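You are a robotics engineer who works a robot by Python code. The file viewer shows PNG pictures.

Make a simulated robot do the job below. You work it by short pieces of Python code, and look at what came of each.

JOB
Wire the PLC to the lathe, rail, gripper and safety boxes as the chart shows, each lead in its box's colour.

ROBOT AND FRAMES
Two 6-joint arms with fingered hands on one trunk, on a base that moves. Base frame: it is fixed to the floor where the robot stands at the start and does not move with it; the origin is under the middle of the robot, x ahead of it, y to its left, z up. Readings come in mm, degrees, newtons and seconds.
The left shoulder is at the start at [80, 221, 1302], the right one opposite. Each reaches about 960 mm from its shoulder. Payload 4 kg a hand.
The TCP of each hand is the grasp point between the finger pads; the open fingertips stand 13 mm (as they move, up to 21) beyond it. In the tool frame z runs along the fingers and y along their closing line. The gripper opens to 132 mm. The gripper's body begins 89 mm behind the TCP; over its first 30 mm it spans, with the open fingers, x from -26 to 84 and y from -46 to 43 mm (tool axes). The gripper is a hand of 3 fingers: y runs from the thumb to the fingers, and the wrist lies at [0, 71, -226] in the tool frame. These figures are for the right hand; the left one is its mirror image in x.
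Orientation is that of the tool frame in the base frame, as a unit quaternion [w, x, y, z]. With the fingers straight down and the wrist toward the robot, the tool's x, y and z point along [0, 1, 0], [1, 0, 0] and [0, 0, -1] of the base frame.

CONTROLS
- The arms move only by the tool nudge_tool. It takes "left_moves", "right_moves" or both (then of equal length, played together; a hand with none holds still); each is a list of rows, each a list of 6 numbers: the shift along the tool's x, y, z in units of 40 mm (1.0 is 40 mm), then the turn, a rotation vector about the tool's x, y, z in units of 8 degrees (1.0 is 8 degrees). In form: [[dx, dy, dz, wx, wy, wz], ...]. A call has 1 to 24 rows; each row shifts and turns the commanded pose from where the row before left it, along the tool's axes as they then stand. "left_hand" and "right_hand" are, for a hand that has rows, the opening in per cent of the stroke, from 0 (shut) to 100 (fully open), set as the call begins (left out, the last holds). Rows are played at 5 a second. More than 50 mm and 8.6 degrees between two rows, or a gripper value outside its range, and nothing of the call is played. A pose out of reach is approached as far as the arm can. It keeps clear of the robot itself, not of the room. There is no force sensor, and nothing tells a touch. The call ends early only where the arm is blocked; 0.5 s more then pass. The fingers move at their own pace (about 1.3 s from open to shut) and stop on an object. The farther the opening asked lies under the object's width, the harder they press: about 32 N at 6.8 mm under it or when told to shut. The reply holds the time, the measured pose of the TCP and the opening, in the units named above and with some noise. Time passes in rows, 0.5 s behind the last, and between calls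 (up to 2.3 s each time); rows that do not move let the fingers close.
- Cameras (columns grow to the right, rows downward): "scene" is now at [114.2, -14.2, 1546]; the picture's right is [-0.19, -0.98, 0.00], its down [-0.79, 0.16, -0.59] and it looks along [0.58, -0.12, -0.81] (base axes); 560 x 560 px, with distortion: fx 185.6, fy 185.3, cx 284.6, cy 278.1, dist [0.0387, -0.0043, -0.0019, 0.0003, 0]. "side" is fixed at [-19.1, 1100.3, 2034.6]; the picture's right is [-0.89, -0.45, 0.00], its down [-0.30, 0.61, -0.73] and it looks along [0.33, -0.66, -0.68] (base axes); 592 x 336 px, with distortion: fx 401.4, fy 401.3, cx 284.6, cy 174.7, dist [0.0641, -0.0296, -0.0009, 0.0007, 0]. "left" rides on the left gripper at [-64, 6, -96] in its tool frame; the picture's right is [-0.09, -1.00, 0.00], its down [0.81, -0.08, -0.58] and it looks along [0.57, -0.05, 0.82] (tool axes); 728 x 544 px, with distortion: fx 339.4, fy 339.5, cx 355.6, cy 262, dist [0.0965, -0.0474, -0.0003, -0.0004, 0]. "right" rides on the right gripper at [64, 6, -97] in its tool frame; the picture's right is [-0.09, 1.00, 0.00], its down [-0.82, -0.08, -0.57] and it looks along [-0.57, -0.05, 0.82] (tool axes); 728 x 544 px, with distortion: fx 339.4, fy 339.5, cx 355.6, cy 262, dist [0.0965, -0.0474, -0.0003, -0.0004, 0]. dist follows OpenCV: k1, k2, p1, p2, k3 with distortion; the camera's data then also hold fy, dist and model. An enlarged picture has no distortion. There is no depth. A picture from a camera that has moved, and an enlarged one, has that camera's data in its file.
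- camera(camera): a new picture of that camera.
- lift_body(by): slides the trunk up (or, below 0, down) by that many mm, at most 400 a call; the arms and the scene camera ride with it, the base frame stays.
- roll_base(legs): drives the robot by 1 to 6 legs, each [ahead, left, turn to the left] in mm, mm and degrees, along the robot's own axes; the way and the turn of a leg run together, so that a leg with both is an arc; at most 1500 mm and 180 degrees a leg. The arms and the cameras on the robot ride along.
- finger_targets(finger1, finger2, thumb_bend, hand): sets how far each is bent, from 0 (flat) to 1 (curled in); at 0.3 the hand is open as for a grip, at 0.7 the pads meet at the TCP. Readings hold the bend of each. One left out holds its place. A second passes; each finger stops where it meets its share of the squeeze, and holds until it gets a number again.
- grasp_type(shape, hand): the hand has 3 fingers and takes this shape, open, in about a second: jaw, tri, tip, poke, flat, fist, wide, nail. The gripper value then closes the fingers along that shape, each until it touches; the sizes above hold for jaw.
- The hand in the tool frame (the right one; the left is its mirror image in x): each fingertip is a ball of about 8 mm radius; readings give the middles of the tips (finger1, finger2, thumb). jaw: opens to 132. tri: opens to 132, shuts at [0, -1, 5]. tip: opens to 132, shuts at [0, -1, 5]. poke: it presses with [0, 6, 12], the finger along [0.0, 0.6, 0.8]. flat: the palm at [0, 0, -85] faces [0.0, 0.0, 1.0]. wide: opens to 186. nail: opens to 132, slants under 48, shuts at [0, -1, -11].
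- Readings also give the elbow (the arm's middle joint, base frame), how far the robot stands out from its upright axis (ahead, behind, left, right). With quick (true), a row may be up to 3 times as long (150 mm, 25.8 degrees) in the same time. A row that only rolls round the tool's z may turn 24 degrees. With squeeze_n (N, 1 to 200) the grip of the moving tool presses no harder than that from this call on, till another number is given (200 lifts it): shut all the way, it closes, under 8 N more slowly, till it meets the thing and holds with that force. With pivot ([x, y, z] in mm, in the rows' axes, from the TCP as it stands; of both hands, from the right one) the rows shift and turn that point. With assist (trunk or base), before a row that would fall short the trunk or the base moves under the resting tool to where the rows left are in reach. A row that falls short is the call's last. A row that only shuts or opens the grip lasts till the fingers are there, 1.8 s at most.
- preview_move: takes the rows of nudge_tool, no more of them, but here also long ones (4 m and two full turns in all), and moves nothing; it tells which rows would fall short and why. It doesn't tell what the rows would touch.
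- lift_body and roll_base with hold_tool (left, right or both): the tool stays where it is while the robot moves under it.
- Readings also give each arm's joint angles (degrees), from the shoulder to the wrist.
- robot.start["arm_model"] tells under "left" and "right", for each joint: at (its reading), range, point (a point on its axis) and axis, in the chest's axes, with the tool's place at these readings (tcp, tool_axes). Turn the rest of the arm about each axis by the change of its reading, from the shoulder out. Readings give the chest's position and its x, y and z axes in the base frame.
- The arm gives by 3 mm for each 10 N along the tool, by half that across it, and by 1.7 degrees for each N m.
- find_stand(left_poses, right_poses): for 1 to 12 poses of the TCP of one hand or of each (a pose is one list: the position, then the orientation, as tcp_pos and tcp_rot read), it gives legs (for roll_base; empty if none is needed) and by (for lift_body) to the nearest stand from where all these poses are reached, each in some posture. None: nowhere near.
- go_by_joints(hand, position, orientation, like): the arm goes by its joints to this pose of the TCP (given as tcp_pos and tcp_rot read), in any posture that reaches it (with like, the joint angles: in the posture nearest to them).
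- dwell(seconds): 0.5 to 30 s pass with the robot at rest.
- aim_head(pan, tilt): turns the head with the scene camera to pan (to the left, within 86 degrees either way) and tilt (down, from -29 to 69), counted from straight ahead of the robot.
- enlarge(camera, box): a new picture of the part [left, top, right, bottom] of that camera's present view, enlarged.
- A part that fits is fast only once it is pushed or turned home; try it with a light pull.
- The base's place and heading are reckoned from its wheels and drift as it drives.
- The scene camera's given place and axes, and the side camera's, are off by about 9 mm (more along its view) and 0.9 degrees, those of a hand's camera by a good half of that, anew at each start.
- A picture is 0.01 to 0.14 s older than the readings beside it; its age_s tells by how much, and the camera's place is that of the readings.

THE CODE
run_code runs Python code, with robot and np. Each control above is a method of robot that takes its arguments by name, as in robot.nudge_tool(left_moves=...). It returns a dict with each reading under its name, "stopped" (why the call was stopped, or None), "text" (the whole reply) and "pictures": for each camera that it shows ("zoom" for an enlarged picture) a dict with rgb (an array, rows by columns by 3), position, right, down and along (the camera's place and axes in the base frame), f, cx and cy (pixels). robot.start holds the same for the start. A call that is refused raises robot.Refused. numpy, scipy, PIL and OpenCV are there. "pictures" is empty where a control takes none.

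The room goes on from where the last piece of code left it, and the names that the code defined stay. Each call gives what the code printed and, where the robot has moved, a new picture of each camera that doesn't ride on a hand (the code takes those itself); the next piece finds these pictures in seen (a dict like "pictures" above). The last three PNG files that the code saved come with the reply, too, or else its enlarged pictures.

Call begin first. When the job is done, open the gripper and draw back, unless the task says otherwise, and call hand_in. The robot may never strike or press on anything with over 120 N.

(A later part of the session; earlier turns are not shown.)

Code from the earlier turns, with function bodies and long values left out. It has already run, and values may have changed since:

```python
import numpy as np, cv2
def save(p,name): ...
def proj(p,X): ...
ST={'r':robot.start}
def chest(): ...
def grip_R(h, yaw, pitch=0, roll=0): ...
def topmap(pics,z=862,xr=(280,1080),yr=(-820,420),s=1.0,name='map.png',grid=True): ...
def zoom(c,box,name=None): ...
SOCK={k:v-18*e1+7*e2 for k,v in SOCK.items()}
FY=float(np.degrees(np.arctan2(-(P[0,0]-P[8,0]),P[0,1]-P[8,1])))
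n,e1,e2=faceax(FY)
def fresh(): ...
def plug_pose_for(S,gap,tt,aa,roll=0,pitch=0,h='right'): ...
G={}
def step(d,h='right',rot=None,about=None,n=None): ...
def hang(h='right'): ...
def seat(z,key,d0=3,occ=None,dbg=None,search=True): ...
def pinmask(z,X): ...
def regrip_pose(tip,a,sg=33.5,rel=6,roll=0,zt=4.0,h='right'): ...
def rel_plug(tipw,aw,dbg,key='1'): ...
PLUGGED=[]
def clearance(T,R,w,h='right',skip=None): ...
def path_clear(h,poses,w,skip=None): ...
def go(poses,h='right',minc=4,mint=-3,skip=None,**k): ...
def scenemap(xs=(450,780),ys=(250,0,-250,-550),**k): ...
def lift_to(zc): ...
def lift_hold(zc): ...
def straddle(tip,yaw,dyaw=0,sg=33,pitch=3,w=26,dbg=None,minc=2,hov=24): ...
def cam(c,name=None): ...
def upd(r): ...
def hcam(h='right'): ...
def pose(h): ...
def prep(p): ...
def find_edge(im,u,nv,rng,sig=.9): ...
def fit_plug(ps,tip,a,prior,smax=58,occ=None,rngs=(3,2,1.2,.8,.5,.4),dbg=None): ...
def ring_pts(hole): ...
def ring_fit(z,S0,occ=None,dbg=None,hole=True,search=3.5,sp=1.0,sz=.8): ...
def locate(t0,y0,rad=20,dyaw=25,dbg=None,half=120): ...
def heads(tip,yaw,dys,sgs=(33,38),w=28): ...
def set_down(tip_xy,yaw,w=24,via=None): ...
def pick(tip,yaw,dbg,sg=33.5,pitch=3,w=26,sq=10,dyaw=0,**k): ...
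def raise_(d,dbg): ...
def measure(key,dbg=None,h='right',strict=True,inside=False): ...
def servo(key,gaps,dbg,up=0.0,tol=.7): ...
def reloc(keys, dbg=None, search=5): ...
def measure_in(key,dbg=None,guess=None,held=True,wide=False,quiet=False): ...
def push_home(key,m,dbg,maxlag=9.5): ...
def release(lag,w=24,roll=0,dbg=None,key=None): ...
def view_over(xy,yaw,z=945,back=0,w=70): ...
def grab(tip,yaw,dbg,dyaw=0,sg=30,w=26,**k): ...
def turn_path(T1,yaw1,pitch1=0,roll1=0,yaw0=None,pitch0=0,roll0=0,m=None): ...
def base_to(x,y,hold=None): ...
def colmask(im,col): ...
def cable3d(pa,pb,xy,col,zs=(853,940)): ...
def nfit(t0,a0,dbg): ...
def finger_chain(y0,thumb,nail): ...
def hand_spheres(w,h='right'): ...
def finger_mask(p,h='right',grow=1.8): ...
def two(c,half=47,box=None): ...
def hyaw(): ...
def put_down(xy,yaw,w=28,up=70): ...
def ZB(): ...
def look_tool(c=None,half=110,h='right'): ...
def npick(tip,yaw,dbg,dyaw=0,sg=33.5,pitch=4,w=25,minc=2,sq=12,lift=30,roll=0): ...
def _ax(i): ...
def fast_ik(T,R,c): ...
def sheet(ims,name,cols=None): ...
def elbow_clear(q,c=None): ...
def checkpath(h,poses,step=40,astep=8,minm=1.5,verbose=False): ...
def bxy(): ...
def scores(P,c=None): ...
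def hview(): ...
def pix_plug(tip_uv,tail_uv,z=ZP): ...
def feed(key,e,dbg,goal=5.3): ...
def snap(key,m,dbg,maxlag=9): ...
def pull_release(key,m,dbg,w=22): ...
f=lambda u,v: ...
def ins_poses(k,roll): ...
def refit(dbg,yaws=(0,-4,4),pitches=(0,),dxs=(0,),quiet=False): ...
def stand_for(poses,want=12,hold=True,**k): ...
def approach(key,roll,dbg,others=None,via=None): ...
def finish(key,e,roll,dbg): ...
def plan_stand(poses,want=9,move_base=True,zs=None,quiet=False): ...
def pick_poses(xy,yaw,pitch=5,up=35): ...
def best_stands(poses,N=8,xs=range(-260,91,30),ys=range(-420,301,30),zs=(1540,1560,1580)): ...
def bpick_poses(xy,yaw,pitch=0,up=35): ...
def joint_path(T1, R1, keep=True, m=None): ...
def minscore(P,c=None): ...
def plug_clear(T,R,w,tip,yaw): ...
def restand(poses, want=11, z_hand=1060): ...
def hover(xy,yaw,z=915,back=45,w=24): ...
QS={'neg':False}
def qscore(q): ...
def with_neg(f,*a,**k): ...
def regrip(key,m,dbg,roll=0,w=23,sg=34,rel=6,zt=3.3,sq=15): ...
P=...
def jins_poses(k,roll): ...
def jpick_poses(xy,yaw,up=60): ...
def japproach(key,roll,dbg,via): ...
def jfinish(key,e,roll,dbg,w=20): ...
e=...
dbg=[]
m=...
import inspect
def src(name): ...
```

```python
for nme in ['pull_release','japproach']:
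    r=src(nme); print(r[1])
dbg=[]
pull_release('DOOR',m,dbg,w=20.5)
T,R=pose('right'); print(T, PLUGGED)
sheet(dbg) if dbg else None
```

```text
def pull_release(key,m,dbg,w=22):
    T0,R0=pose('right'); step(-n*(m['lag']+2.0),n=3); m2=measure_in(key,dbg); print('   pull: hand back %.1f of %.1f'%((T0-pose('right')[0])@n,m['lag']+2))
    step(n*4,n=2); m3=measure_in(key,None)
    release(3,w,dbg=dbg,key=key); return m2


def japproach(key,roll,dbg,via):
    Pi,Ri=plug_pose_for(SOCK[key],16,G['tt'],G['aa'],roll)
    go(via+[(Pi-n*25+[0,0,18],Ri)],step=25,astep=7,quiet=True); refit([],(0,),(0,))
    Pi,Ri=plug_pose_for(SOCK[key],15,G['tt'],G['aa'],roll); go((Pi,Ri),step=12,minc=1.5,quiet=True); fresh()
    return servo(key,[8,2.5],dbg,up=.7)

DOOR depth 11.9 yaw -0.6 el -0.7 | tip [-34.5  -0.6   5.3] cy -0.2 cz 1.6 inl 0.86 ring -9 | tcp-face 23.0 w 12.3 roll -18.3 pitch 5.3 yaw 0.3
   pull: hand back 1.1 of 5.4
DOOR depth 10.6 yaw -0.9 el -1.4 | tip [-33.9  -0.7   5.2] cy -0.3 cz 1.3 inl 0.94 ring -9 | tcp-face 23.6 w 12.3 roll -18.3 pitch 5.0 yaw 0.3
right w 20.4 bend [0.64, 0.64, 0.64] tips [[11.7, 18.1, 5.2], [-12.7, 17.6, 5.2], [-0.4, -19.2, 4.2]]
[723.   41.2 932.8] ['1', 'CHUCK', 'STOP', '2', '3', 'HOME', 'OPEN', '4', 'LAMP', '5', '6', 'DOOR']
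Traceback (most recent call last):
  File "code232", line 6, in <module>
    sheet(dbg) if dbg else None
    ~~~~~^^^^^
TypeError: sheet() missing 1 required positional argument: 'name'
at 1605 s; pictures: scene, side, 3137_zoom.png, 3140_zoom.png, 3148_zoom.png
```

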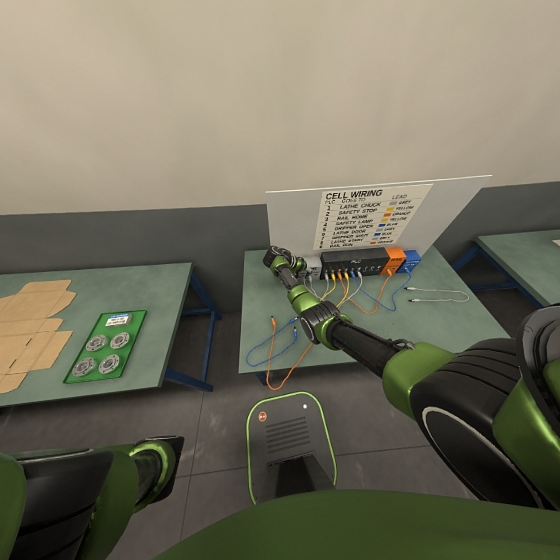

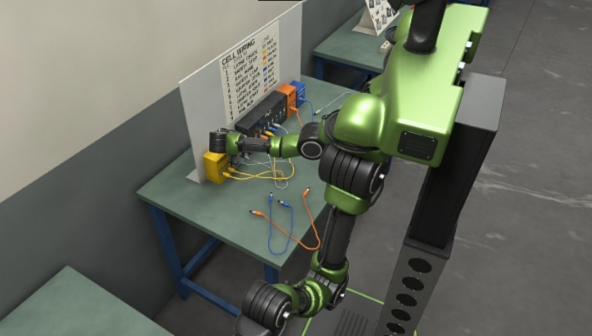

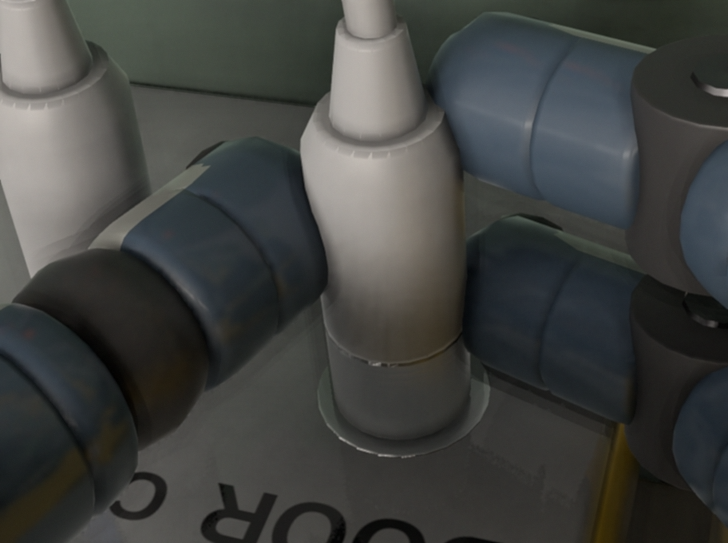

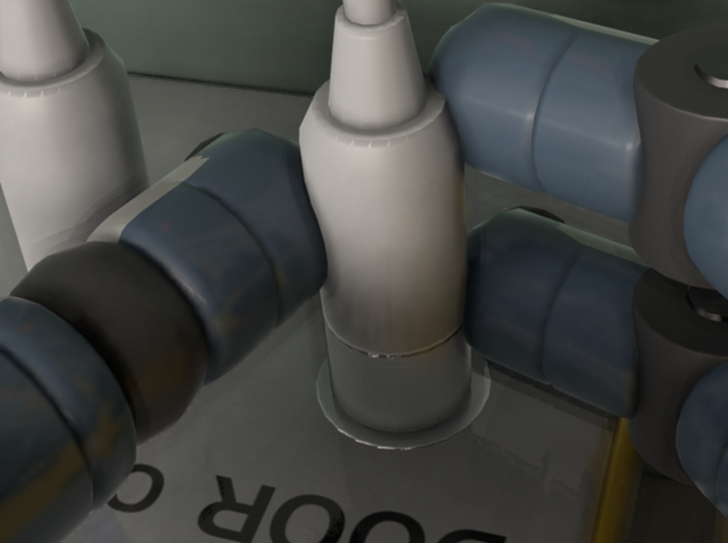

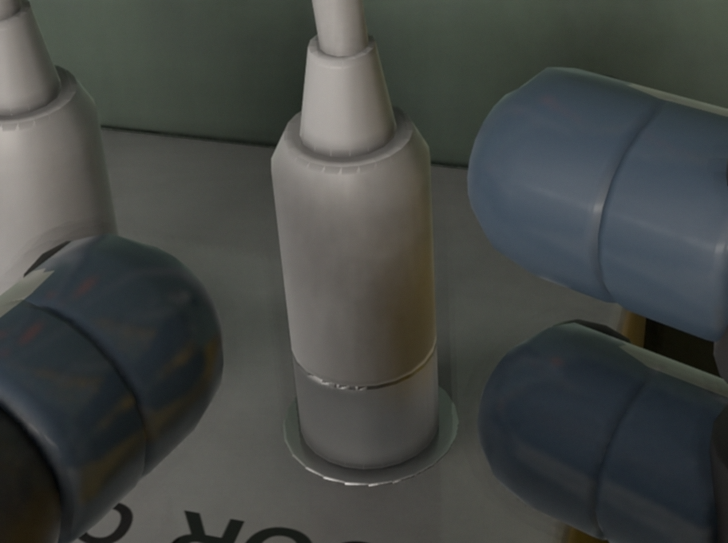

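```python
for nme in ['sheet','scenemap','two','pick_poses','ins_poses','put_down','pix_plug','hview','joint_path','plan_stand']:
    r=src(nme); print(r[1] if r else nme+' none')
T,R=pose('right')
go([(T-n*50+[0,0,40],R)],step=14,quiet=True)
T,R=pose('right'); print(T)
P=joint_path(np.array([600,40,1030.]),grip_R('right',FY,14)); print(minscore(P)); go(P,step=25,astep=7,quiet=True)
upd(robot.grasp_type(shape='nail',hand='right')); fresh(); print(pose('right')[0])
```

```text
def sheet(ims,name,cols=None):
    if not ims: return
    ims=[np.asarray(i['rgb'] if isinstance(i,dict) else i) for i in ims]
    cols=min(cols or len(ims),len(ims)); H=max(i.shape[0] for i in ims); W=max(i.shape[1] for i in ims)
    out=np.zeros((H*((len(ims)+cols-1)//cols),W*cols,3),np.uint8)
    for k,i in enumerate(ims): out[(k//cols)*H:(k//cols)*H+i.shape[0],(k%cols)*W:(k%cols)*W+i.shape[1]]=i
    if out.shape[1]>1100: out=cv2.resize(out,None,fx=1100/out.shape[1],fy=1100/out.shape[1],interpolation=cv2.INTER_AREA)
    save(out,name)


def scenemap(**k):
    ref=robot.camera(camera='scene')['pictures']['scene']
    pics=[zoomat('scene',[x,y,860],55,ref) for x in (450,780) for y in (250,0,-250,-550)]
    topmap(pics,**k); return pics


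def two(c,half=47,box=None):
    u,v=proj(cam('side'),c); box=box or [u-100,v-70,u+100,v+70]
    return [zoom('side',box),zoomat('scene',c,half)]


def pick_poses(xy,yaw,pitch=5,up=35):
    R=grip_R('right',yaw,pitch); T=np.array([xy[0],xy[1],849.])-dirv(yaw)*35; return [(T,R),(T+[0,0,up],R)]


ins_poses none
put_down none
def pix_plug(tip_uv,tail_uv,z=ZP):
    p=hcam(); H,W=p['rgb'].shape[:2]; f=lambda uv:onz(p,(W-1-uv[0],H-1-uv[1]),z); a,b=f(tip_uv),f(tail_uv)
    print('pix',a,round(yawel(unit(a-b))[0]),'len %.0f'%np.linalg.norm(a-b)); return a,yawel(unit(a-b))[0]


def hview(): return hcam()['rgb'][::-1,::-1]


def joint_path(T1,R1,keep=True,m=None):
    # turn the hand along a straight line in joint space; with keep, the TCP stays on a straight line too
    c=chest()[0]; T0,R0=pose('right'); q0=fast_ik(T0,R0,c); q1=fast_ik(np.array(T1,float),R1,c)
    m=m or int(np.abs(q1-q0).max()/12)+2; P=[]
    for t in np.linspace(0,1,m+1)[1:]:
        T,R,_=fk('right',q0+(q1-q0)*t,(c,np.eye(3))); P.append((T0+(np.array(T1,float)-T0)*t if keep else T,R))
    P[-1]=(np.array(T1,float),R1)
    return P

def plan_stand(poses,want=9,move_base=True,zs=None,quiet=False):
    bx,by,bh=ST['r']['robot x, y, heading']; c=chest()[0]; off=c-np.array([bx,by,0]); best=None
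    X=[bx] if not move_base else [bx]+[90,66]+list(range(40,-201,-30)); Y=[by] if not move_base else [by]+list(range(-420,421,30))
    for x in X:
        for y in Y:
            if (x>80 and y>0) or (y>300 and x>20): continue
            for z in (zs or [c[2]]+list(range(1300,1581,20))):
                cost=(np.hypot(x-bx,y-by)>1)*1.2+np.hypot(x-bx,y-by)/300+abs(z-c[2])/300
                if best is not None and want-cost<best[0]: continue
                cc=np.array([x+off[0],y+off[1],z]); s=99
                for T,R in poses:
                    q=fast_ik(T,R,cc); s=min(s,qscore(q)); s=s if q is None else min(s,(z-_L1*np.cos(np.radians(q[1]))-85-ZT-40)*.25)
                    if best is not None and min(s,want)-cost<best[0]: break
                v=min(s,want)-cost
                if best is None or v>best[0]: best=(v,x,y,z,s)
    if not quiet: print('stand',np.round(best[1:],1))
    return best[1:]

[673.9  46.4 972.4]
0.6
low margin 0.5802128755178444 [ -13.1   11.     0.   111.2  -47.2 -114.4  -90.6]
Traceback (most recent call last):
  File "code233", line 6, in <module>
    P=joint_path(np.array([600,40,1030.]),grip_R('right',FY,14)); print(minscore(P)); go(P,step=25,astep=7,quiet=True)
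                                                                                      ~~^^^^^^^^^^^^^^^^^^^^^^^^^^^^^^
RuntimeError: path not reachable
at 1607 s; pictures: scene, side
```

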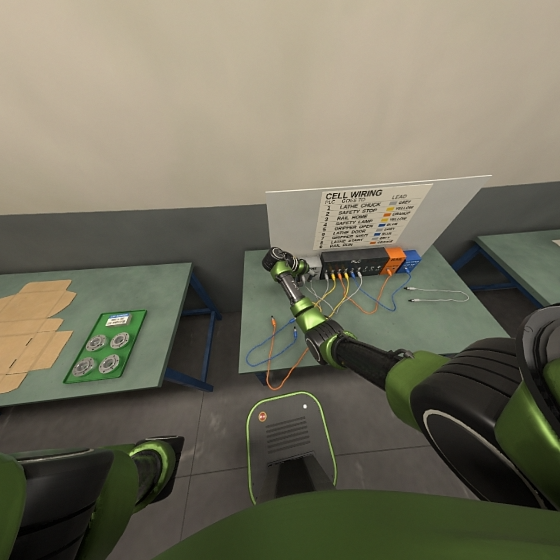

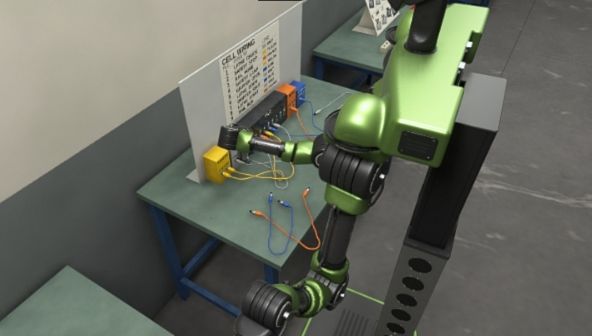

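```python
P=joint_path(np.array([610,40,1010.]),grip_R('right',FY,20)); print(minscore(P)); go(P,step=25,astep=7,quiet=True)
upd(robot.grasp_type(shape='nail',hand='right')); fresh(); print(pose('right')[0],chest()[0])
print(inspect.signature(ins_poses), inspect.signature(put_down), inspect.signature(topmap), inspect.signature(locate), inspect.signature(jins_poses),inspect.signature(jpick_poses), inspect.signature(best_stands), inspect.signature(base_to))
import subprocess
print(subprocess.run("cd /workdir/runs/start0; ls *.py *.txt; grep -n -A12 'def put_down' *.py *.txt | tail -40; grep -h -A4 'def ins_poses' *.py *.txt; grep -h -A9 'def locate' *.py *.txt",shell=True,capture_output=True,text=True).stdout)
pics=scenemap()
```

```text
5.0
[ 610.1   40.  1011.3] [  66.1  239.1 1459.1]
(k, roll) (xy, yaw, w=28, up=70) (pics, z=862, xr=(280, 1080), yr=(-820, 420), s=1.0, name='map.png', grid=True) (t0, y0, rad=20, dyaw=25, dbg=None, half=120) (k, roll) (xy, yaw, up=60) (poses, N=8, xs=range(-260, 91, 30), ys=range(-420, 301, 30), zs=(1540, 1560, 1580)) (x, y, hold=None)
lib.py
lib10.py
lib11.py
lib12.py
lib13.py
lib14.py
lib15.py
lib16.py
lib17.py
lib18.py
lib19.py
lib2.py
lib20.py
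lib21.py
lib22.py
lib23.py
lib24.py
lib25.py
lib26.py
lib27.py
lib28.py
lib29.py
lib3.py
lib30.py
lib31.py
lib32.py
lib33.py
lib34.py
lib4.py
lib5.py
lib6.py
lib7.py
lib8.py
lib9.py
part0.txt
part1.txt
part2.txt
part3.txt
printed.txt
at 1610 s; pictures: scene, side, map.png
```

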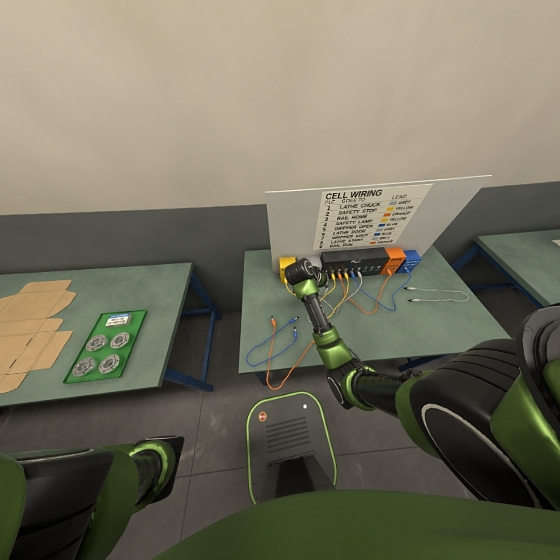

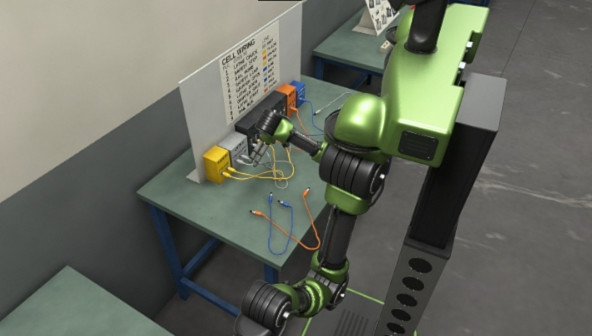

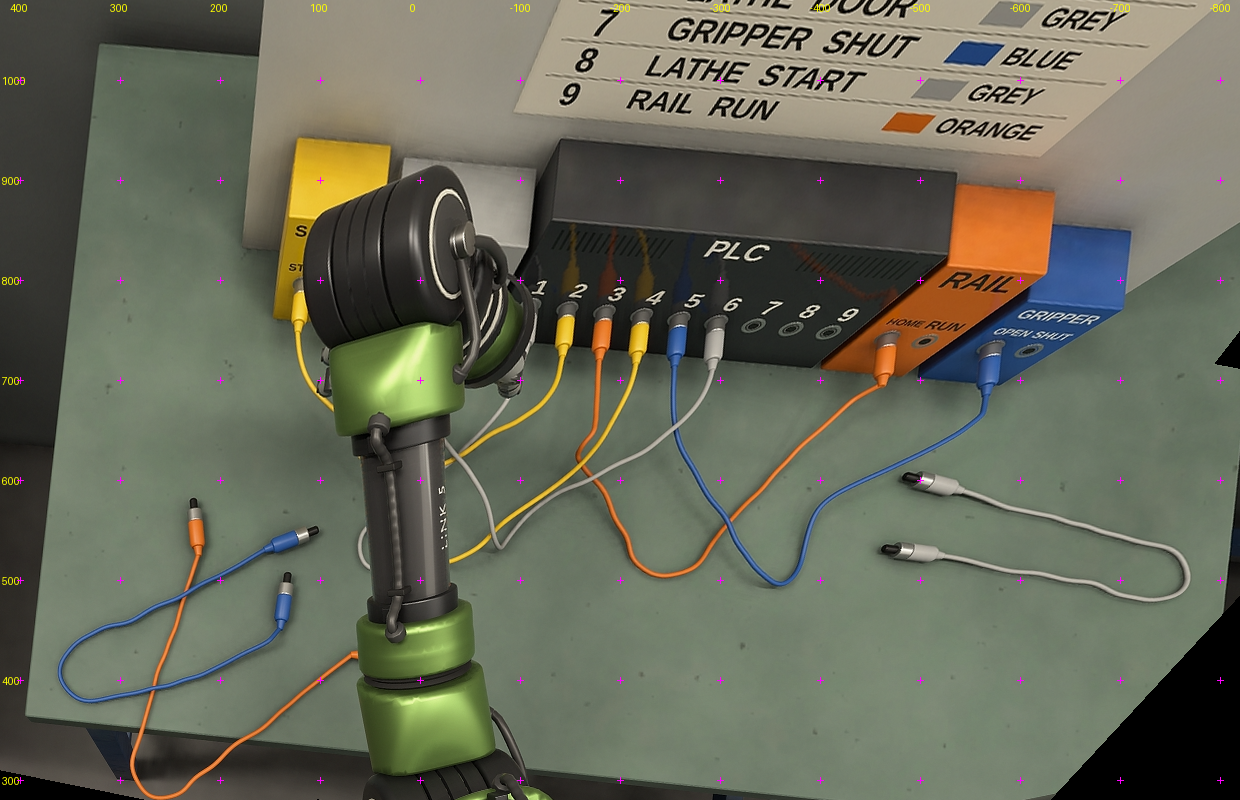

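```python
A=np.array([505,133.])
poses=pick_poses(A,-5,up=70)+[(np.array([470,160,1150.]),grip_R('right',0,25)),(np.array([460,160,1460.]),grip_R('right',0,53))]
with_neg(best_stands,poses)
print(bxy(), chest()[0])
```

```text
[ 64.5 234.6] [  66.1  239.1 1459.1]
at 1610 s; pictures: none, as the robot has not moved
```

```python
r=with_neg(best_stands,poses); print(r)
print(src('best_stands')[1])
r=with_neg(best_stands,poses[2:]); print(r)
```

```text
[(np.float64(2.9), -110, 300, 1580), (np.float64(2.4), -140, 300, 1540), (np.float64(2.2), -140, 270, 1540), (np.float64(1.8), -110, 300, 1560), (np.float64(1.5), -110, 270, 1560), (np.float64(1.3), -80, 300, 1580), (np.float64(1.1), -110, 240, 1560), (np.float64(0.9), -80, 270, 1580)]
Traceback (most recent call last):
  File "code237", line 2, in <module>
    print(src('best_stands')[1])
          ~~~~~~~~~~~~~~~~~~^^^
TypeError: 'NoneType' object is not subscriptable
at 1610 s; pictures: none, as the robot has not moved
```

```python
QS['neg']=True
for bx in (-140,-110,-80,-50):
    for cz in (1460,1520,1578):
        c=np.array([bx+1.6,304.5,cz]); print(bx,cz,'pick',minscore(pick_poses(A,-5,up=70),c),end=' | ')
    c=np.array([bx+1.6,304.5,1578])
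    print('hoist',[(p,minscore([(np.array([460,160,1460.]),grip_R('right',5,p))],c)) for p in (48,53,58,63)])
QS['neg']=False
```

```text
-140 1460 pick 10.8 | -140 1520 pick 11.0 | -140 1578 pick -99 | hoist [(48, np.float64(1.8)), (53, np.float64(5.8)), (58, np.float64(7.8)), (63, np.float64(6.8))]
-110 1460 pick 8.4 | -110 1520 pick 16.1 | -110 1578 pick 4.8 | hoist [(48, np.float64(-0.3)), (53, np.float64(3.7)), (58, np.float64(4.8)), (63, np.float64(3.8))]
-80 1460 pick 6.3 | -80 1520 pick 13.9 | -80 1578 pick 11.7 | hoist [(48, np.float64(-2.3)), (53, np.float64(1.7)), (58, np.float64(1.9)), (63, np.float64(1.0))]
-50 1460 pick 4.5 | -50 1520 pick 12.0 | -50 1578 pick 16.1 | hoist [(48, np.float64(-4.0)), (53, np.float64(-0.0)), (58, np.float64(-0.9)), (63, np.float64(-1.8))]
at 1610 s; pictures: none, as the robot has not moved
```

```python
lift_to(1510); base_to(-125,300); fresh(); print(bxy(),pose('right')[0],chest()[0])
with_neg(hover,A,-5)
save(hview(),'a.png')
```

```text
base [-125.2, 300.3, 0.2] None
[-125.2  300.3] [ 420.3  101.3 1061.1] [-121.2  303.2 1508.7]
min score 6.6
at 1616 s; pictures: scene, side, a.png
```

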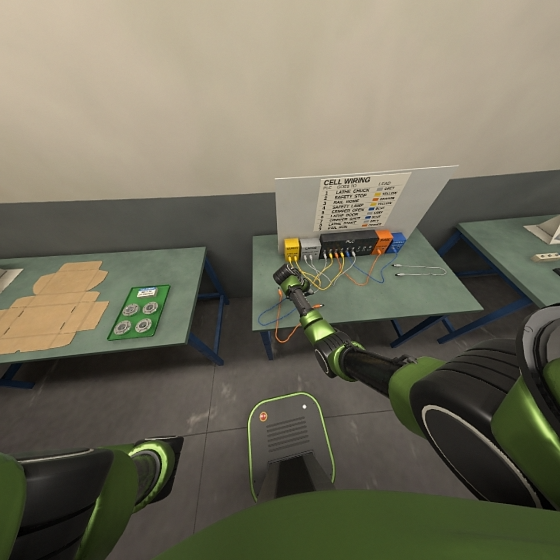

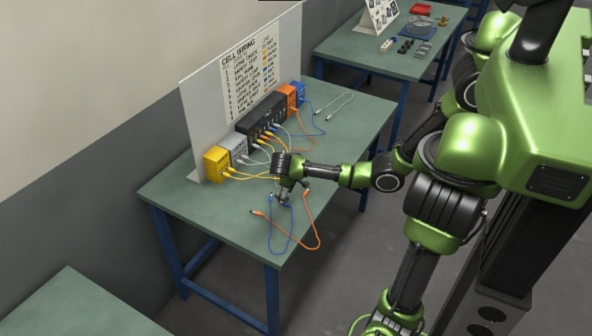

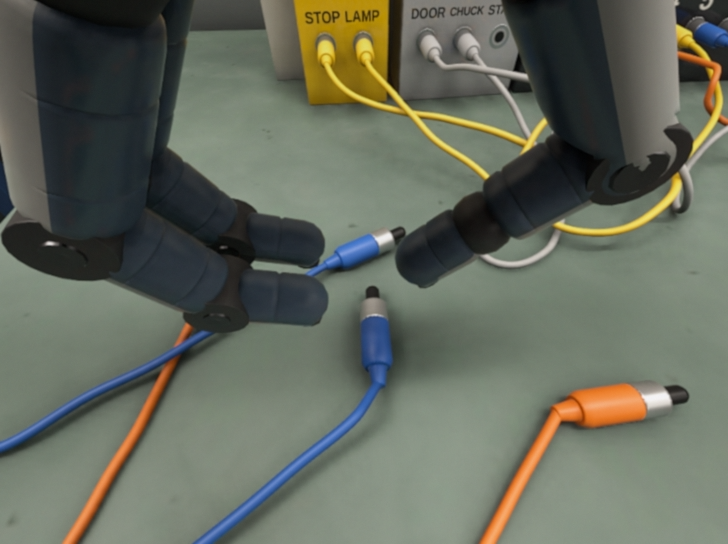

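```python
dbg=[]
t,y=pix_plug((372,290),(380,382)); t,y=locate(t,y,rad=6,dyaw=8); print(t,y)
npick(t,y,dbg,sg=34,pitch=4.5,sq=13,w=23)
print(pose('right')[0]); sheet(dbg[-1:]+[hview()],'a.png')
```

```text
pix [502.7 127.7 859.5] -6 len 54
plug [504.9 127.7 859.1] yaw -7.2 sc 1.95 inl 0.92 gap 257.3
[504.9 127.7 859.1] -7.179907097623515
in hand: tip [-34.6  -0.8  -6.9] axis [-0.2 -9.2] yaw -0.9 pitch 3.8 inl 0.94 w 10.2
[470.9 132.1 877. ]
at 1625 s; pictures: scene, side, a.png
```

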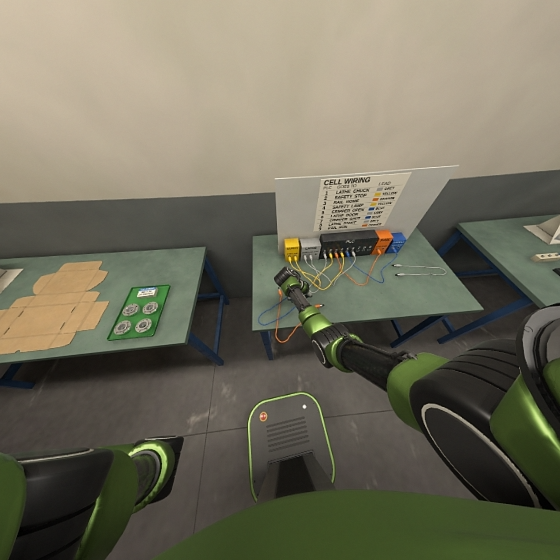

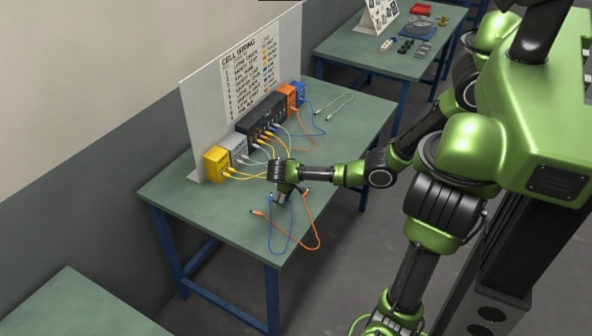

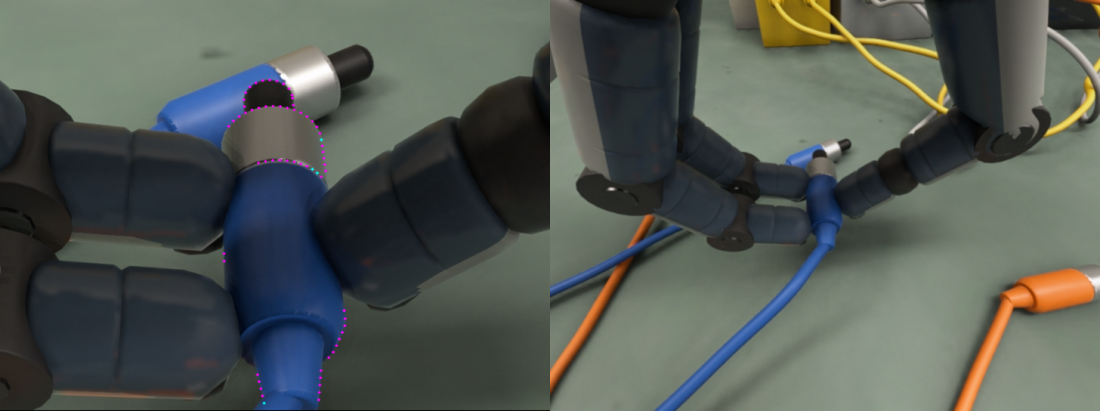

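```python
QS['neg']=True
P=[(np.array([485,160,960.]),grip_R('right',0,10)),(np.array([495,175,1110.]),grip_R('right',3,26))]
print(minscore(P)); go(P,step=25,astep=5,quiet=True); lift_to(1578); fresh(); print(pose('right')[0],ST['r']['right_grip_width'])
sheet(two([480,170,980],60),'a.png')
```

```text
10.6
[ 495.6  175.1 1179.5] 10.3
at 1630 s; pictures: scene, side, a.png
```

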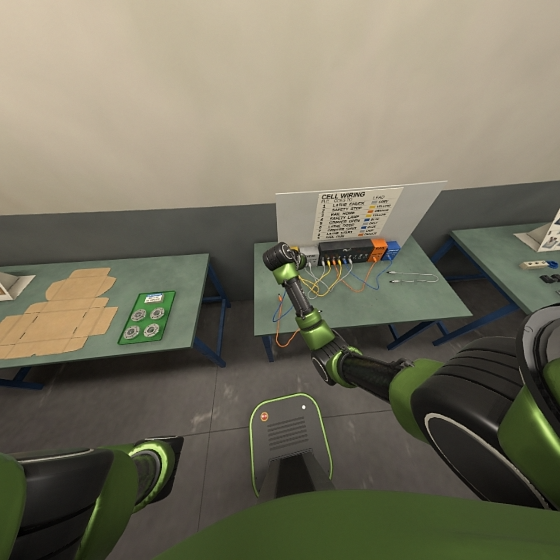

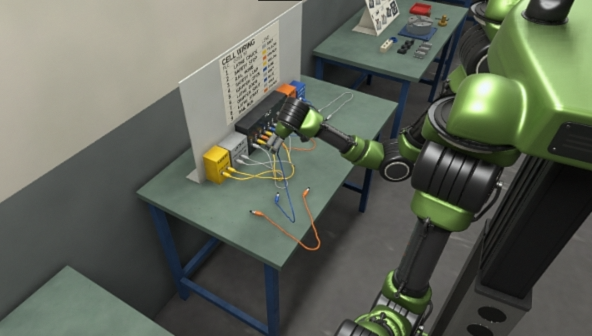

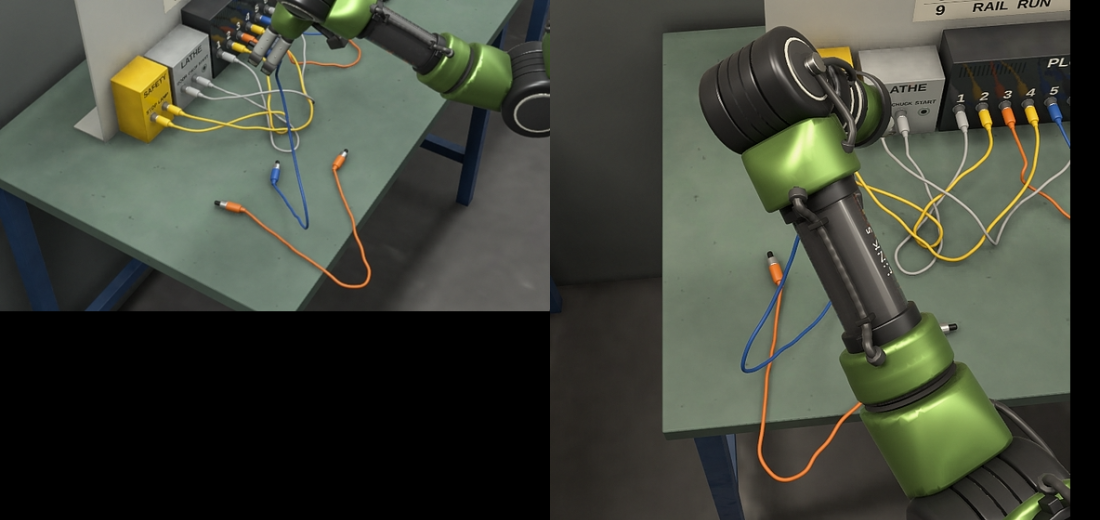

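```python
P=[(np.array([490,160,1320.]),grip_R('right',5,43)),(np.array([475,150,1465.]),grip_R('right',5,57))]
print(minscore(P)); go(P,step=18,astep=4,quiet=True); upd(robot.dwell(seconds=.8)); print(pose('right')[0],ST['r']['right_grip_width'])
sheet(two([470,150,950],60,box=[170,40,400,260]),'a.png')
```

```text
7.3
[ 477.2  150.5 1465.9] 10.3
at 1636 s; pictures: scene, side, a.png
```

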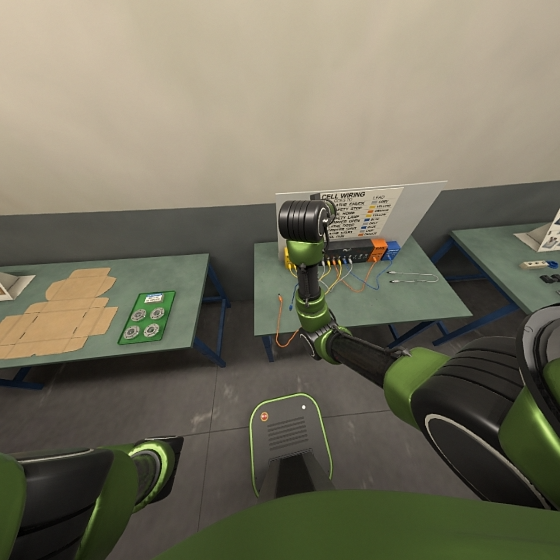

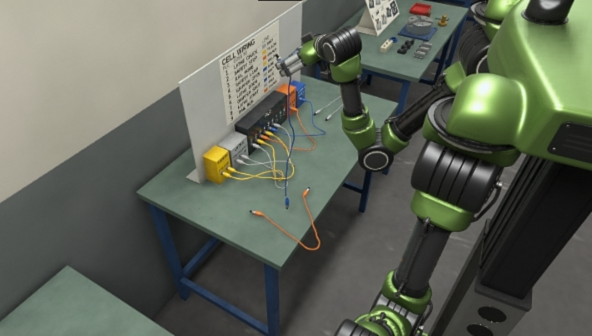

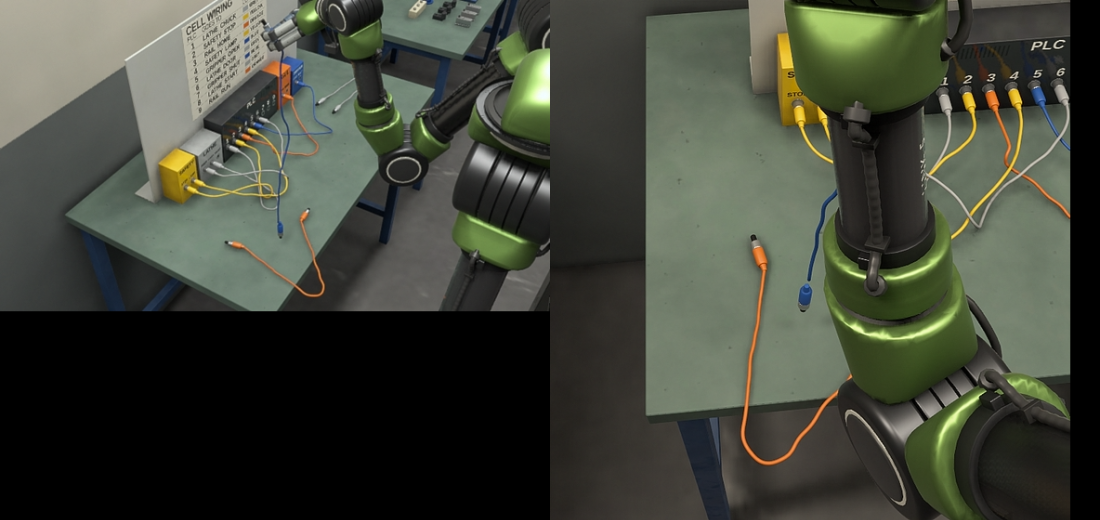

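```python
base_to(-145,50); upd(robot.dwell(seconds=1.0)); print(pose('right')[0],ST['r']['right_grip_width'])
sheet(two([450,-100,900],45),'a.png')
ps=cam('side'); pc=cam('scene')
for z in (860,880,900,920): print(z,np.round(proj(ps,[455,-120,z])))
```

```text
base [-144.6, 53.8, -0.0] None
[ 453.7  -98.6 1466.1] 10.3
860 [313. 169.]
880 [313. 166.]
900 [313. 163.]
920 [313. 159.]
at 1643 s; pictures: scene, side, a.png
```

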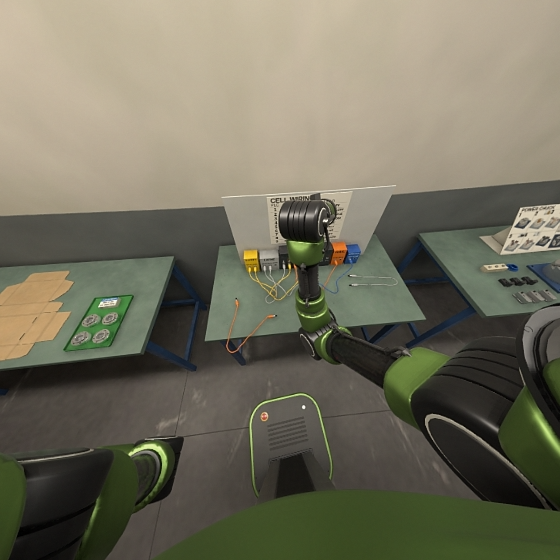

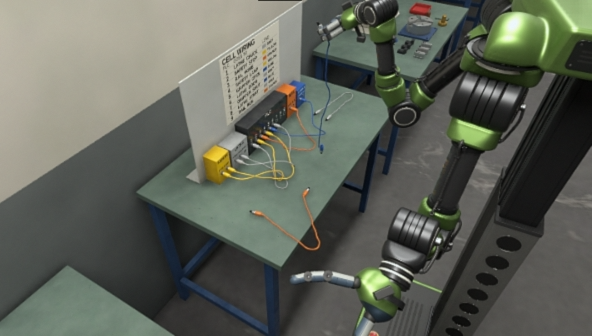

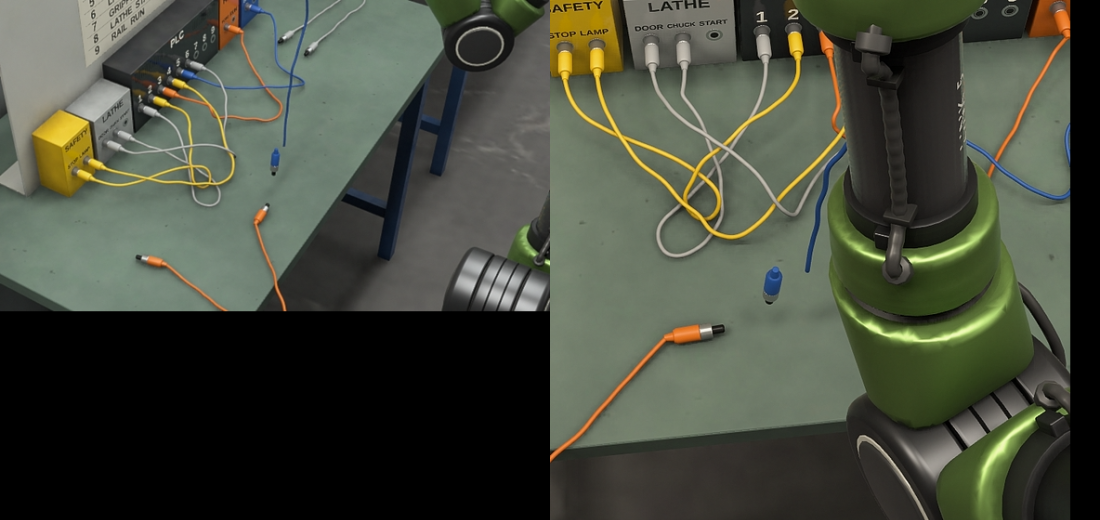

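```python
upd(robot.dwell(seconds=4.0))
ims=[]
for i in range(4):
    ims.append(zoom('side',[280,115,360,185])); upd(robot.dwell(seconds=.5))
sheet(ims,'a.png',4)
```

```text
at 1651 s; pictures: scene, side, a.png
```

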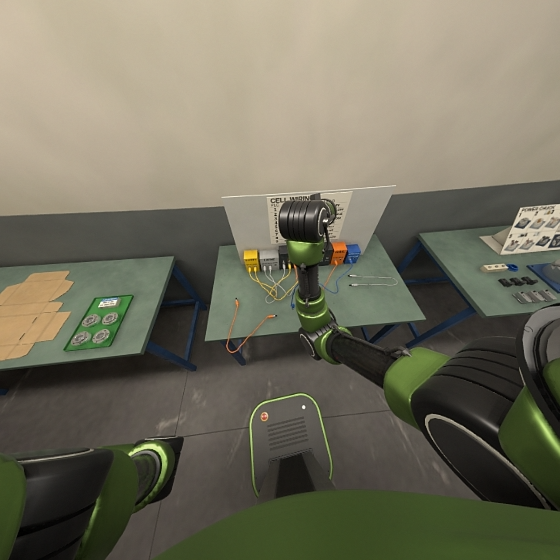

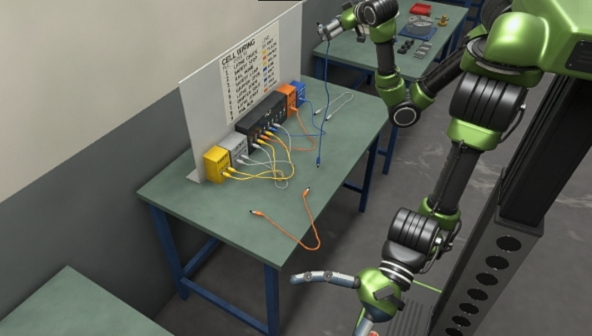

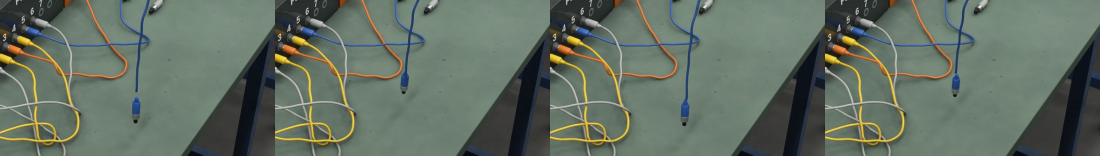

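```python
P=[(np.array([455,-105,1425.]),grip_R('right',3,54)),(np.array([458,-190,1385.]),grip_R('right',-3,50)),(np.array([462,-290,1335.]),grip_R('right',-8,45))]
print(minscore(P)); go(P,step=16,astep=4,quiet=True); print(pose('right')[0],ST['r']['right_grip_width'])
sheet(two([450,-150,880],45),'a.png')
```

```text
8.4
[ 462.2 -291.6 1334.7] 10.3
at 1658 s; pictures: scene, side, a.png
```

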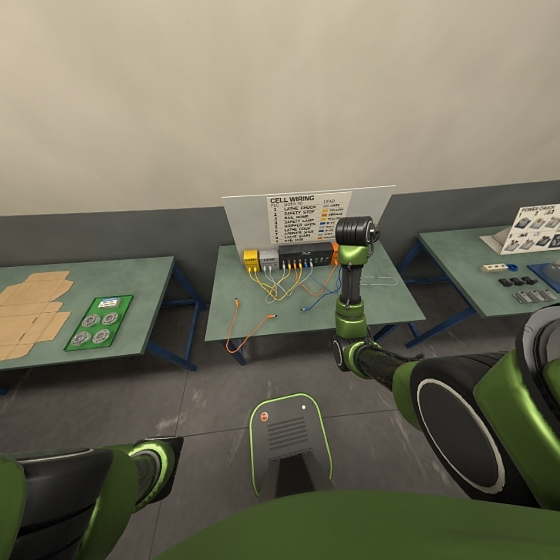

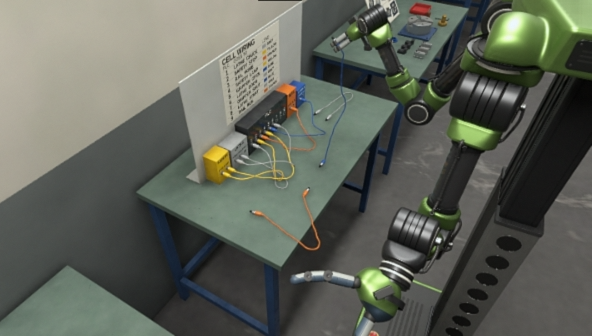

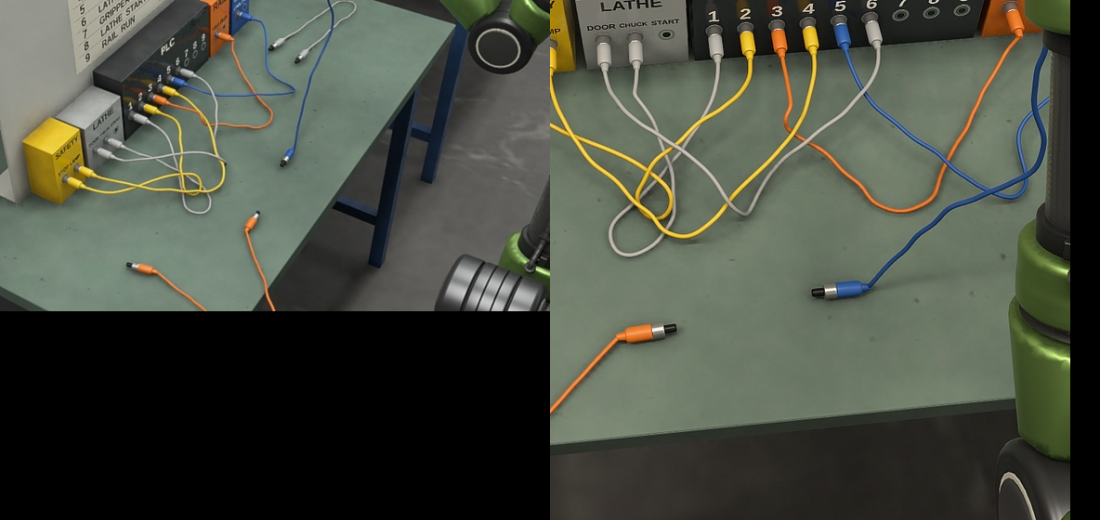

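```python
P=[(np.array([455,-370,1235.]),grip_R('right',-8,35)),(np.array([455,-400,1110.]),grip_R('right',-8,23)),(np.array([500,-370,1020.]),grip_R('right',-6,14))]
print(minscore(P)); go(P,step=22,astep=5,quiet=True); print(pose('right')[0],ST['r']['right_grip_width'])
print(plan_stand(ins_poses('7',30)+[pose('right')],want=12))
print(plan_stand(ins_poses('7',30),want=12))
sheet(two([480,-260,880],45),'a.png')
```

```text
19.0
[ 499.5 -367.9 1018.8] 10.4
stand [  90.     0.  1560.    12.5]
(90, 0, 1560, np.float64(12.534735133285176))
stand [  90.     0.  1560.    12.5]
(90, 0, 1560, np.float64(12.534735133285176))
at 1665 s; pictures: scene, side, a.png
```

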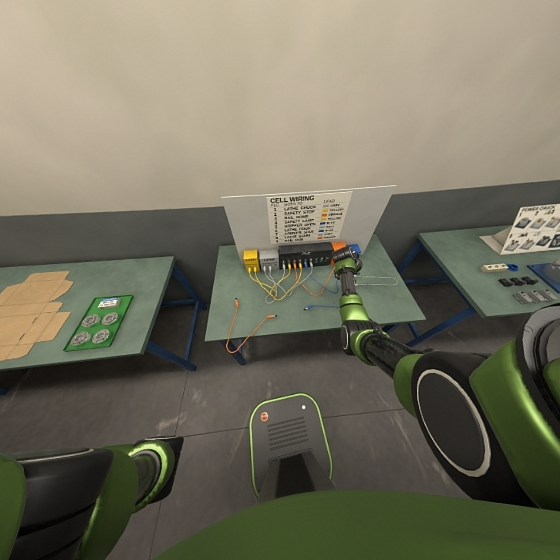

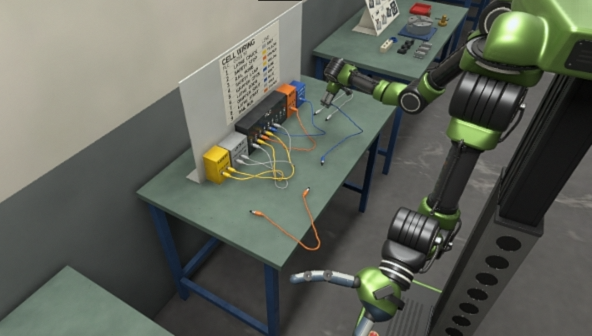

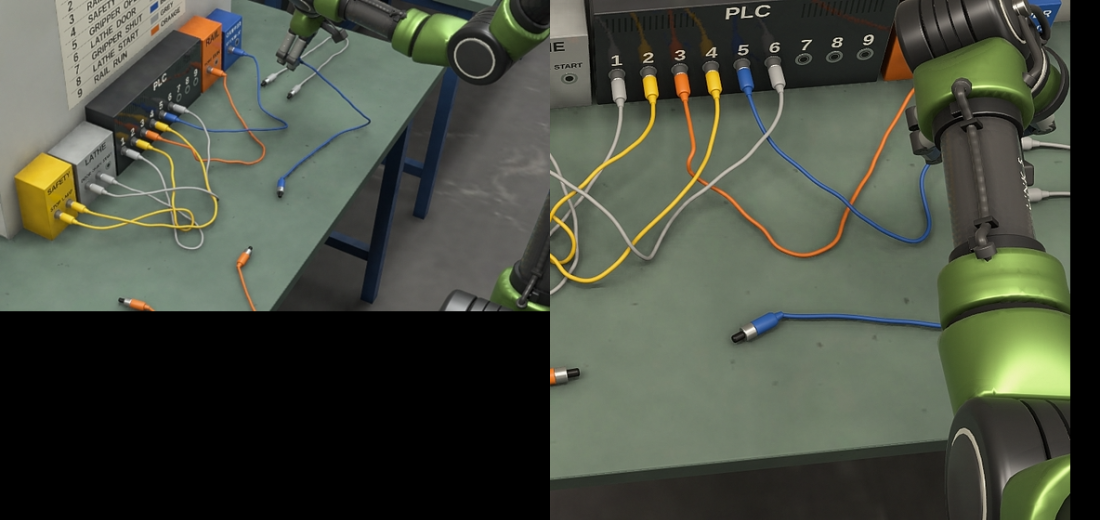

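```python
QS['neg']=False
stand_for(ins_poses('7',30)+[pose('right')]); print(bxy(),chest()[0],pose('right')[0])
P=[(np.array([590,-305,965.]),grip_R('right',FY,5,0))]
dbg=[]; refit(dbg)
Pi,Ri=plug_pose_for(SOCK['7'],18,G['tt'],G['aa'],30)
P=joint_path(np.array([590,-305,960.]),Ri); print(minscore(P)); go(P,step=22,astep=6,quiet=True)
e=approach('7',30,dbg)
sheet(dbg[-4:],'a.png',2)
```

```text
stand [  90.     0.  1560.    12.5]
base [68.5, 2.3, -0.3] None
[68.3  2.3] [  68.2    2.9 1559.6] [ 501.4 -369.7 1019.4]
in hand: tip [-35.1  -1.5  -6.7] axis [-0.4 -8.8] yaw -1.8 pitch 3.4 inl 0.88 w 10.4
22.8
in hand: tip [-35.   -1.5  -6.4] axis [-0.4 -8.9] yaw -1.7 pitch 4.1 inl 0.88 w 10.3
coarse 7 0.72 [-4.1  3. ]
coarse 8 0.69 [-2.9  3.4]
shift [-6.2  2.2  0. ]
reloc 7 [ 1.   0.8 -0.4] 81 81
reloc 8 [ 0.1  0.7 -0.4] 81 81
in hand: tip [-35.   -1.5  -6.3] axis [-0.4 -8.8] yaw -1.8 pitch 4.1 inl 0.85 w 10.4
7 gap 16.9 right 0.0 up -0.9 | yaw -0.3 el 0.4 | tip [-35.   -1.5  -6.4] cz -8.8 inl 0.82 ring 76/76 jump 0.9 w 10.3
7 gap 8.6 right 0.2 up -1.0 | yaw -0.3 el 0.4 | tip [-34.9  -1.5  -6.4] cz -8.8 inl 0.92 ring 60/60 jump 1.7 w 10.3
7 gap 3.6 right -0.1 up -0.8 | yaw -0.9 el 1.0 | tip [-35.1  -1.5  -6.8] cz -8.6 inl 0.97 ring 55/55 jump 2.4 w 10.5
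at 1681 s; pictures: scene, side, a.png
```

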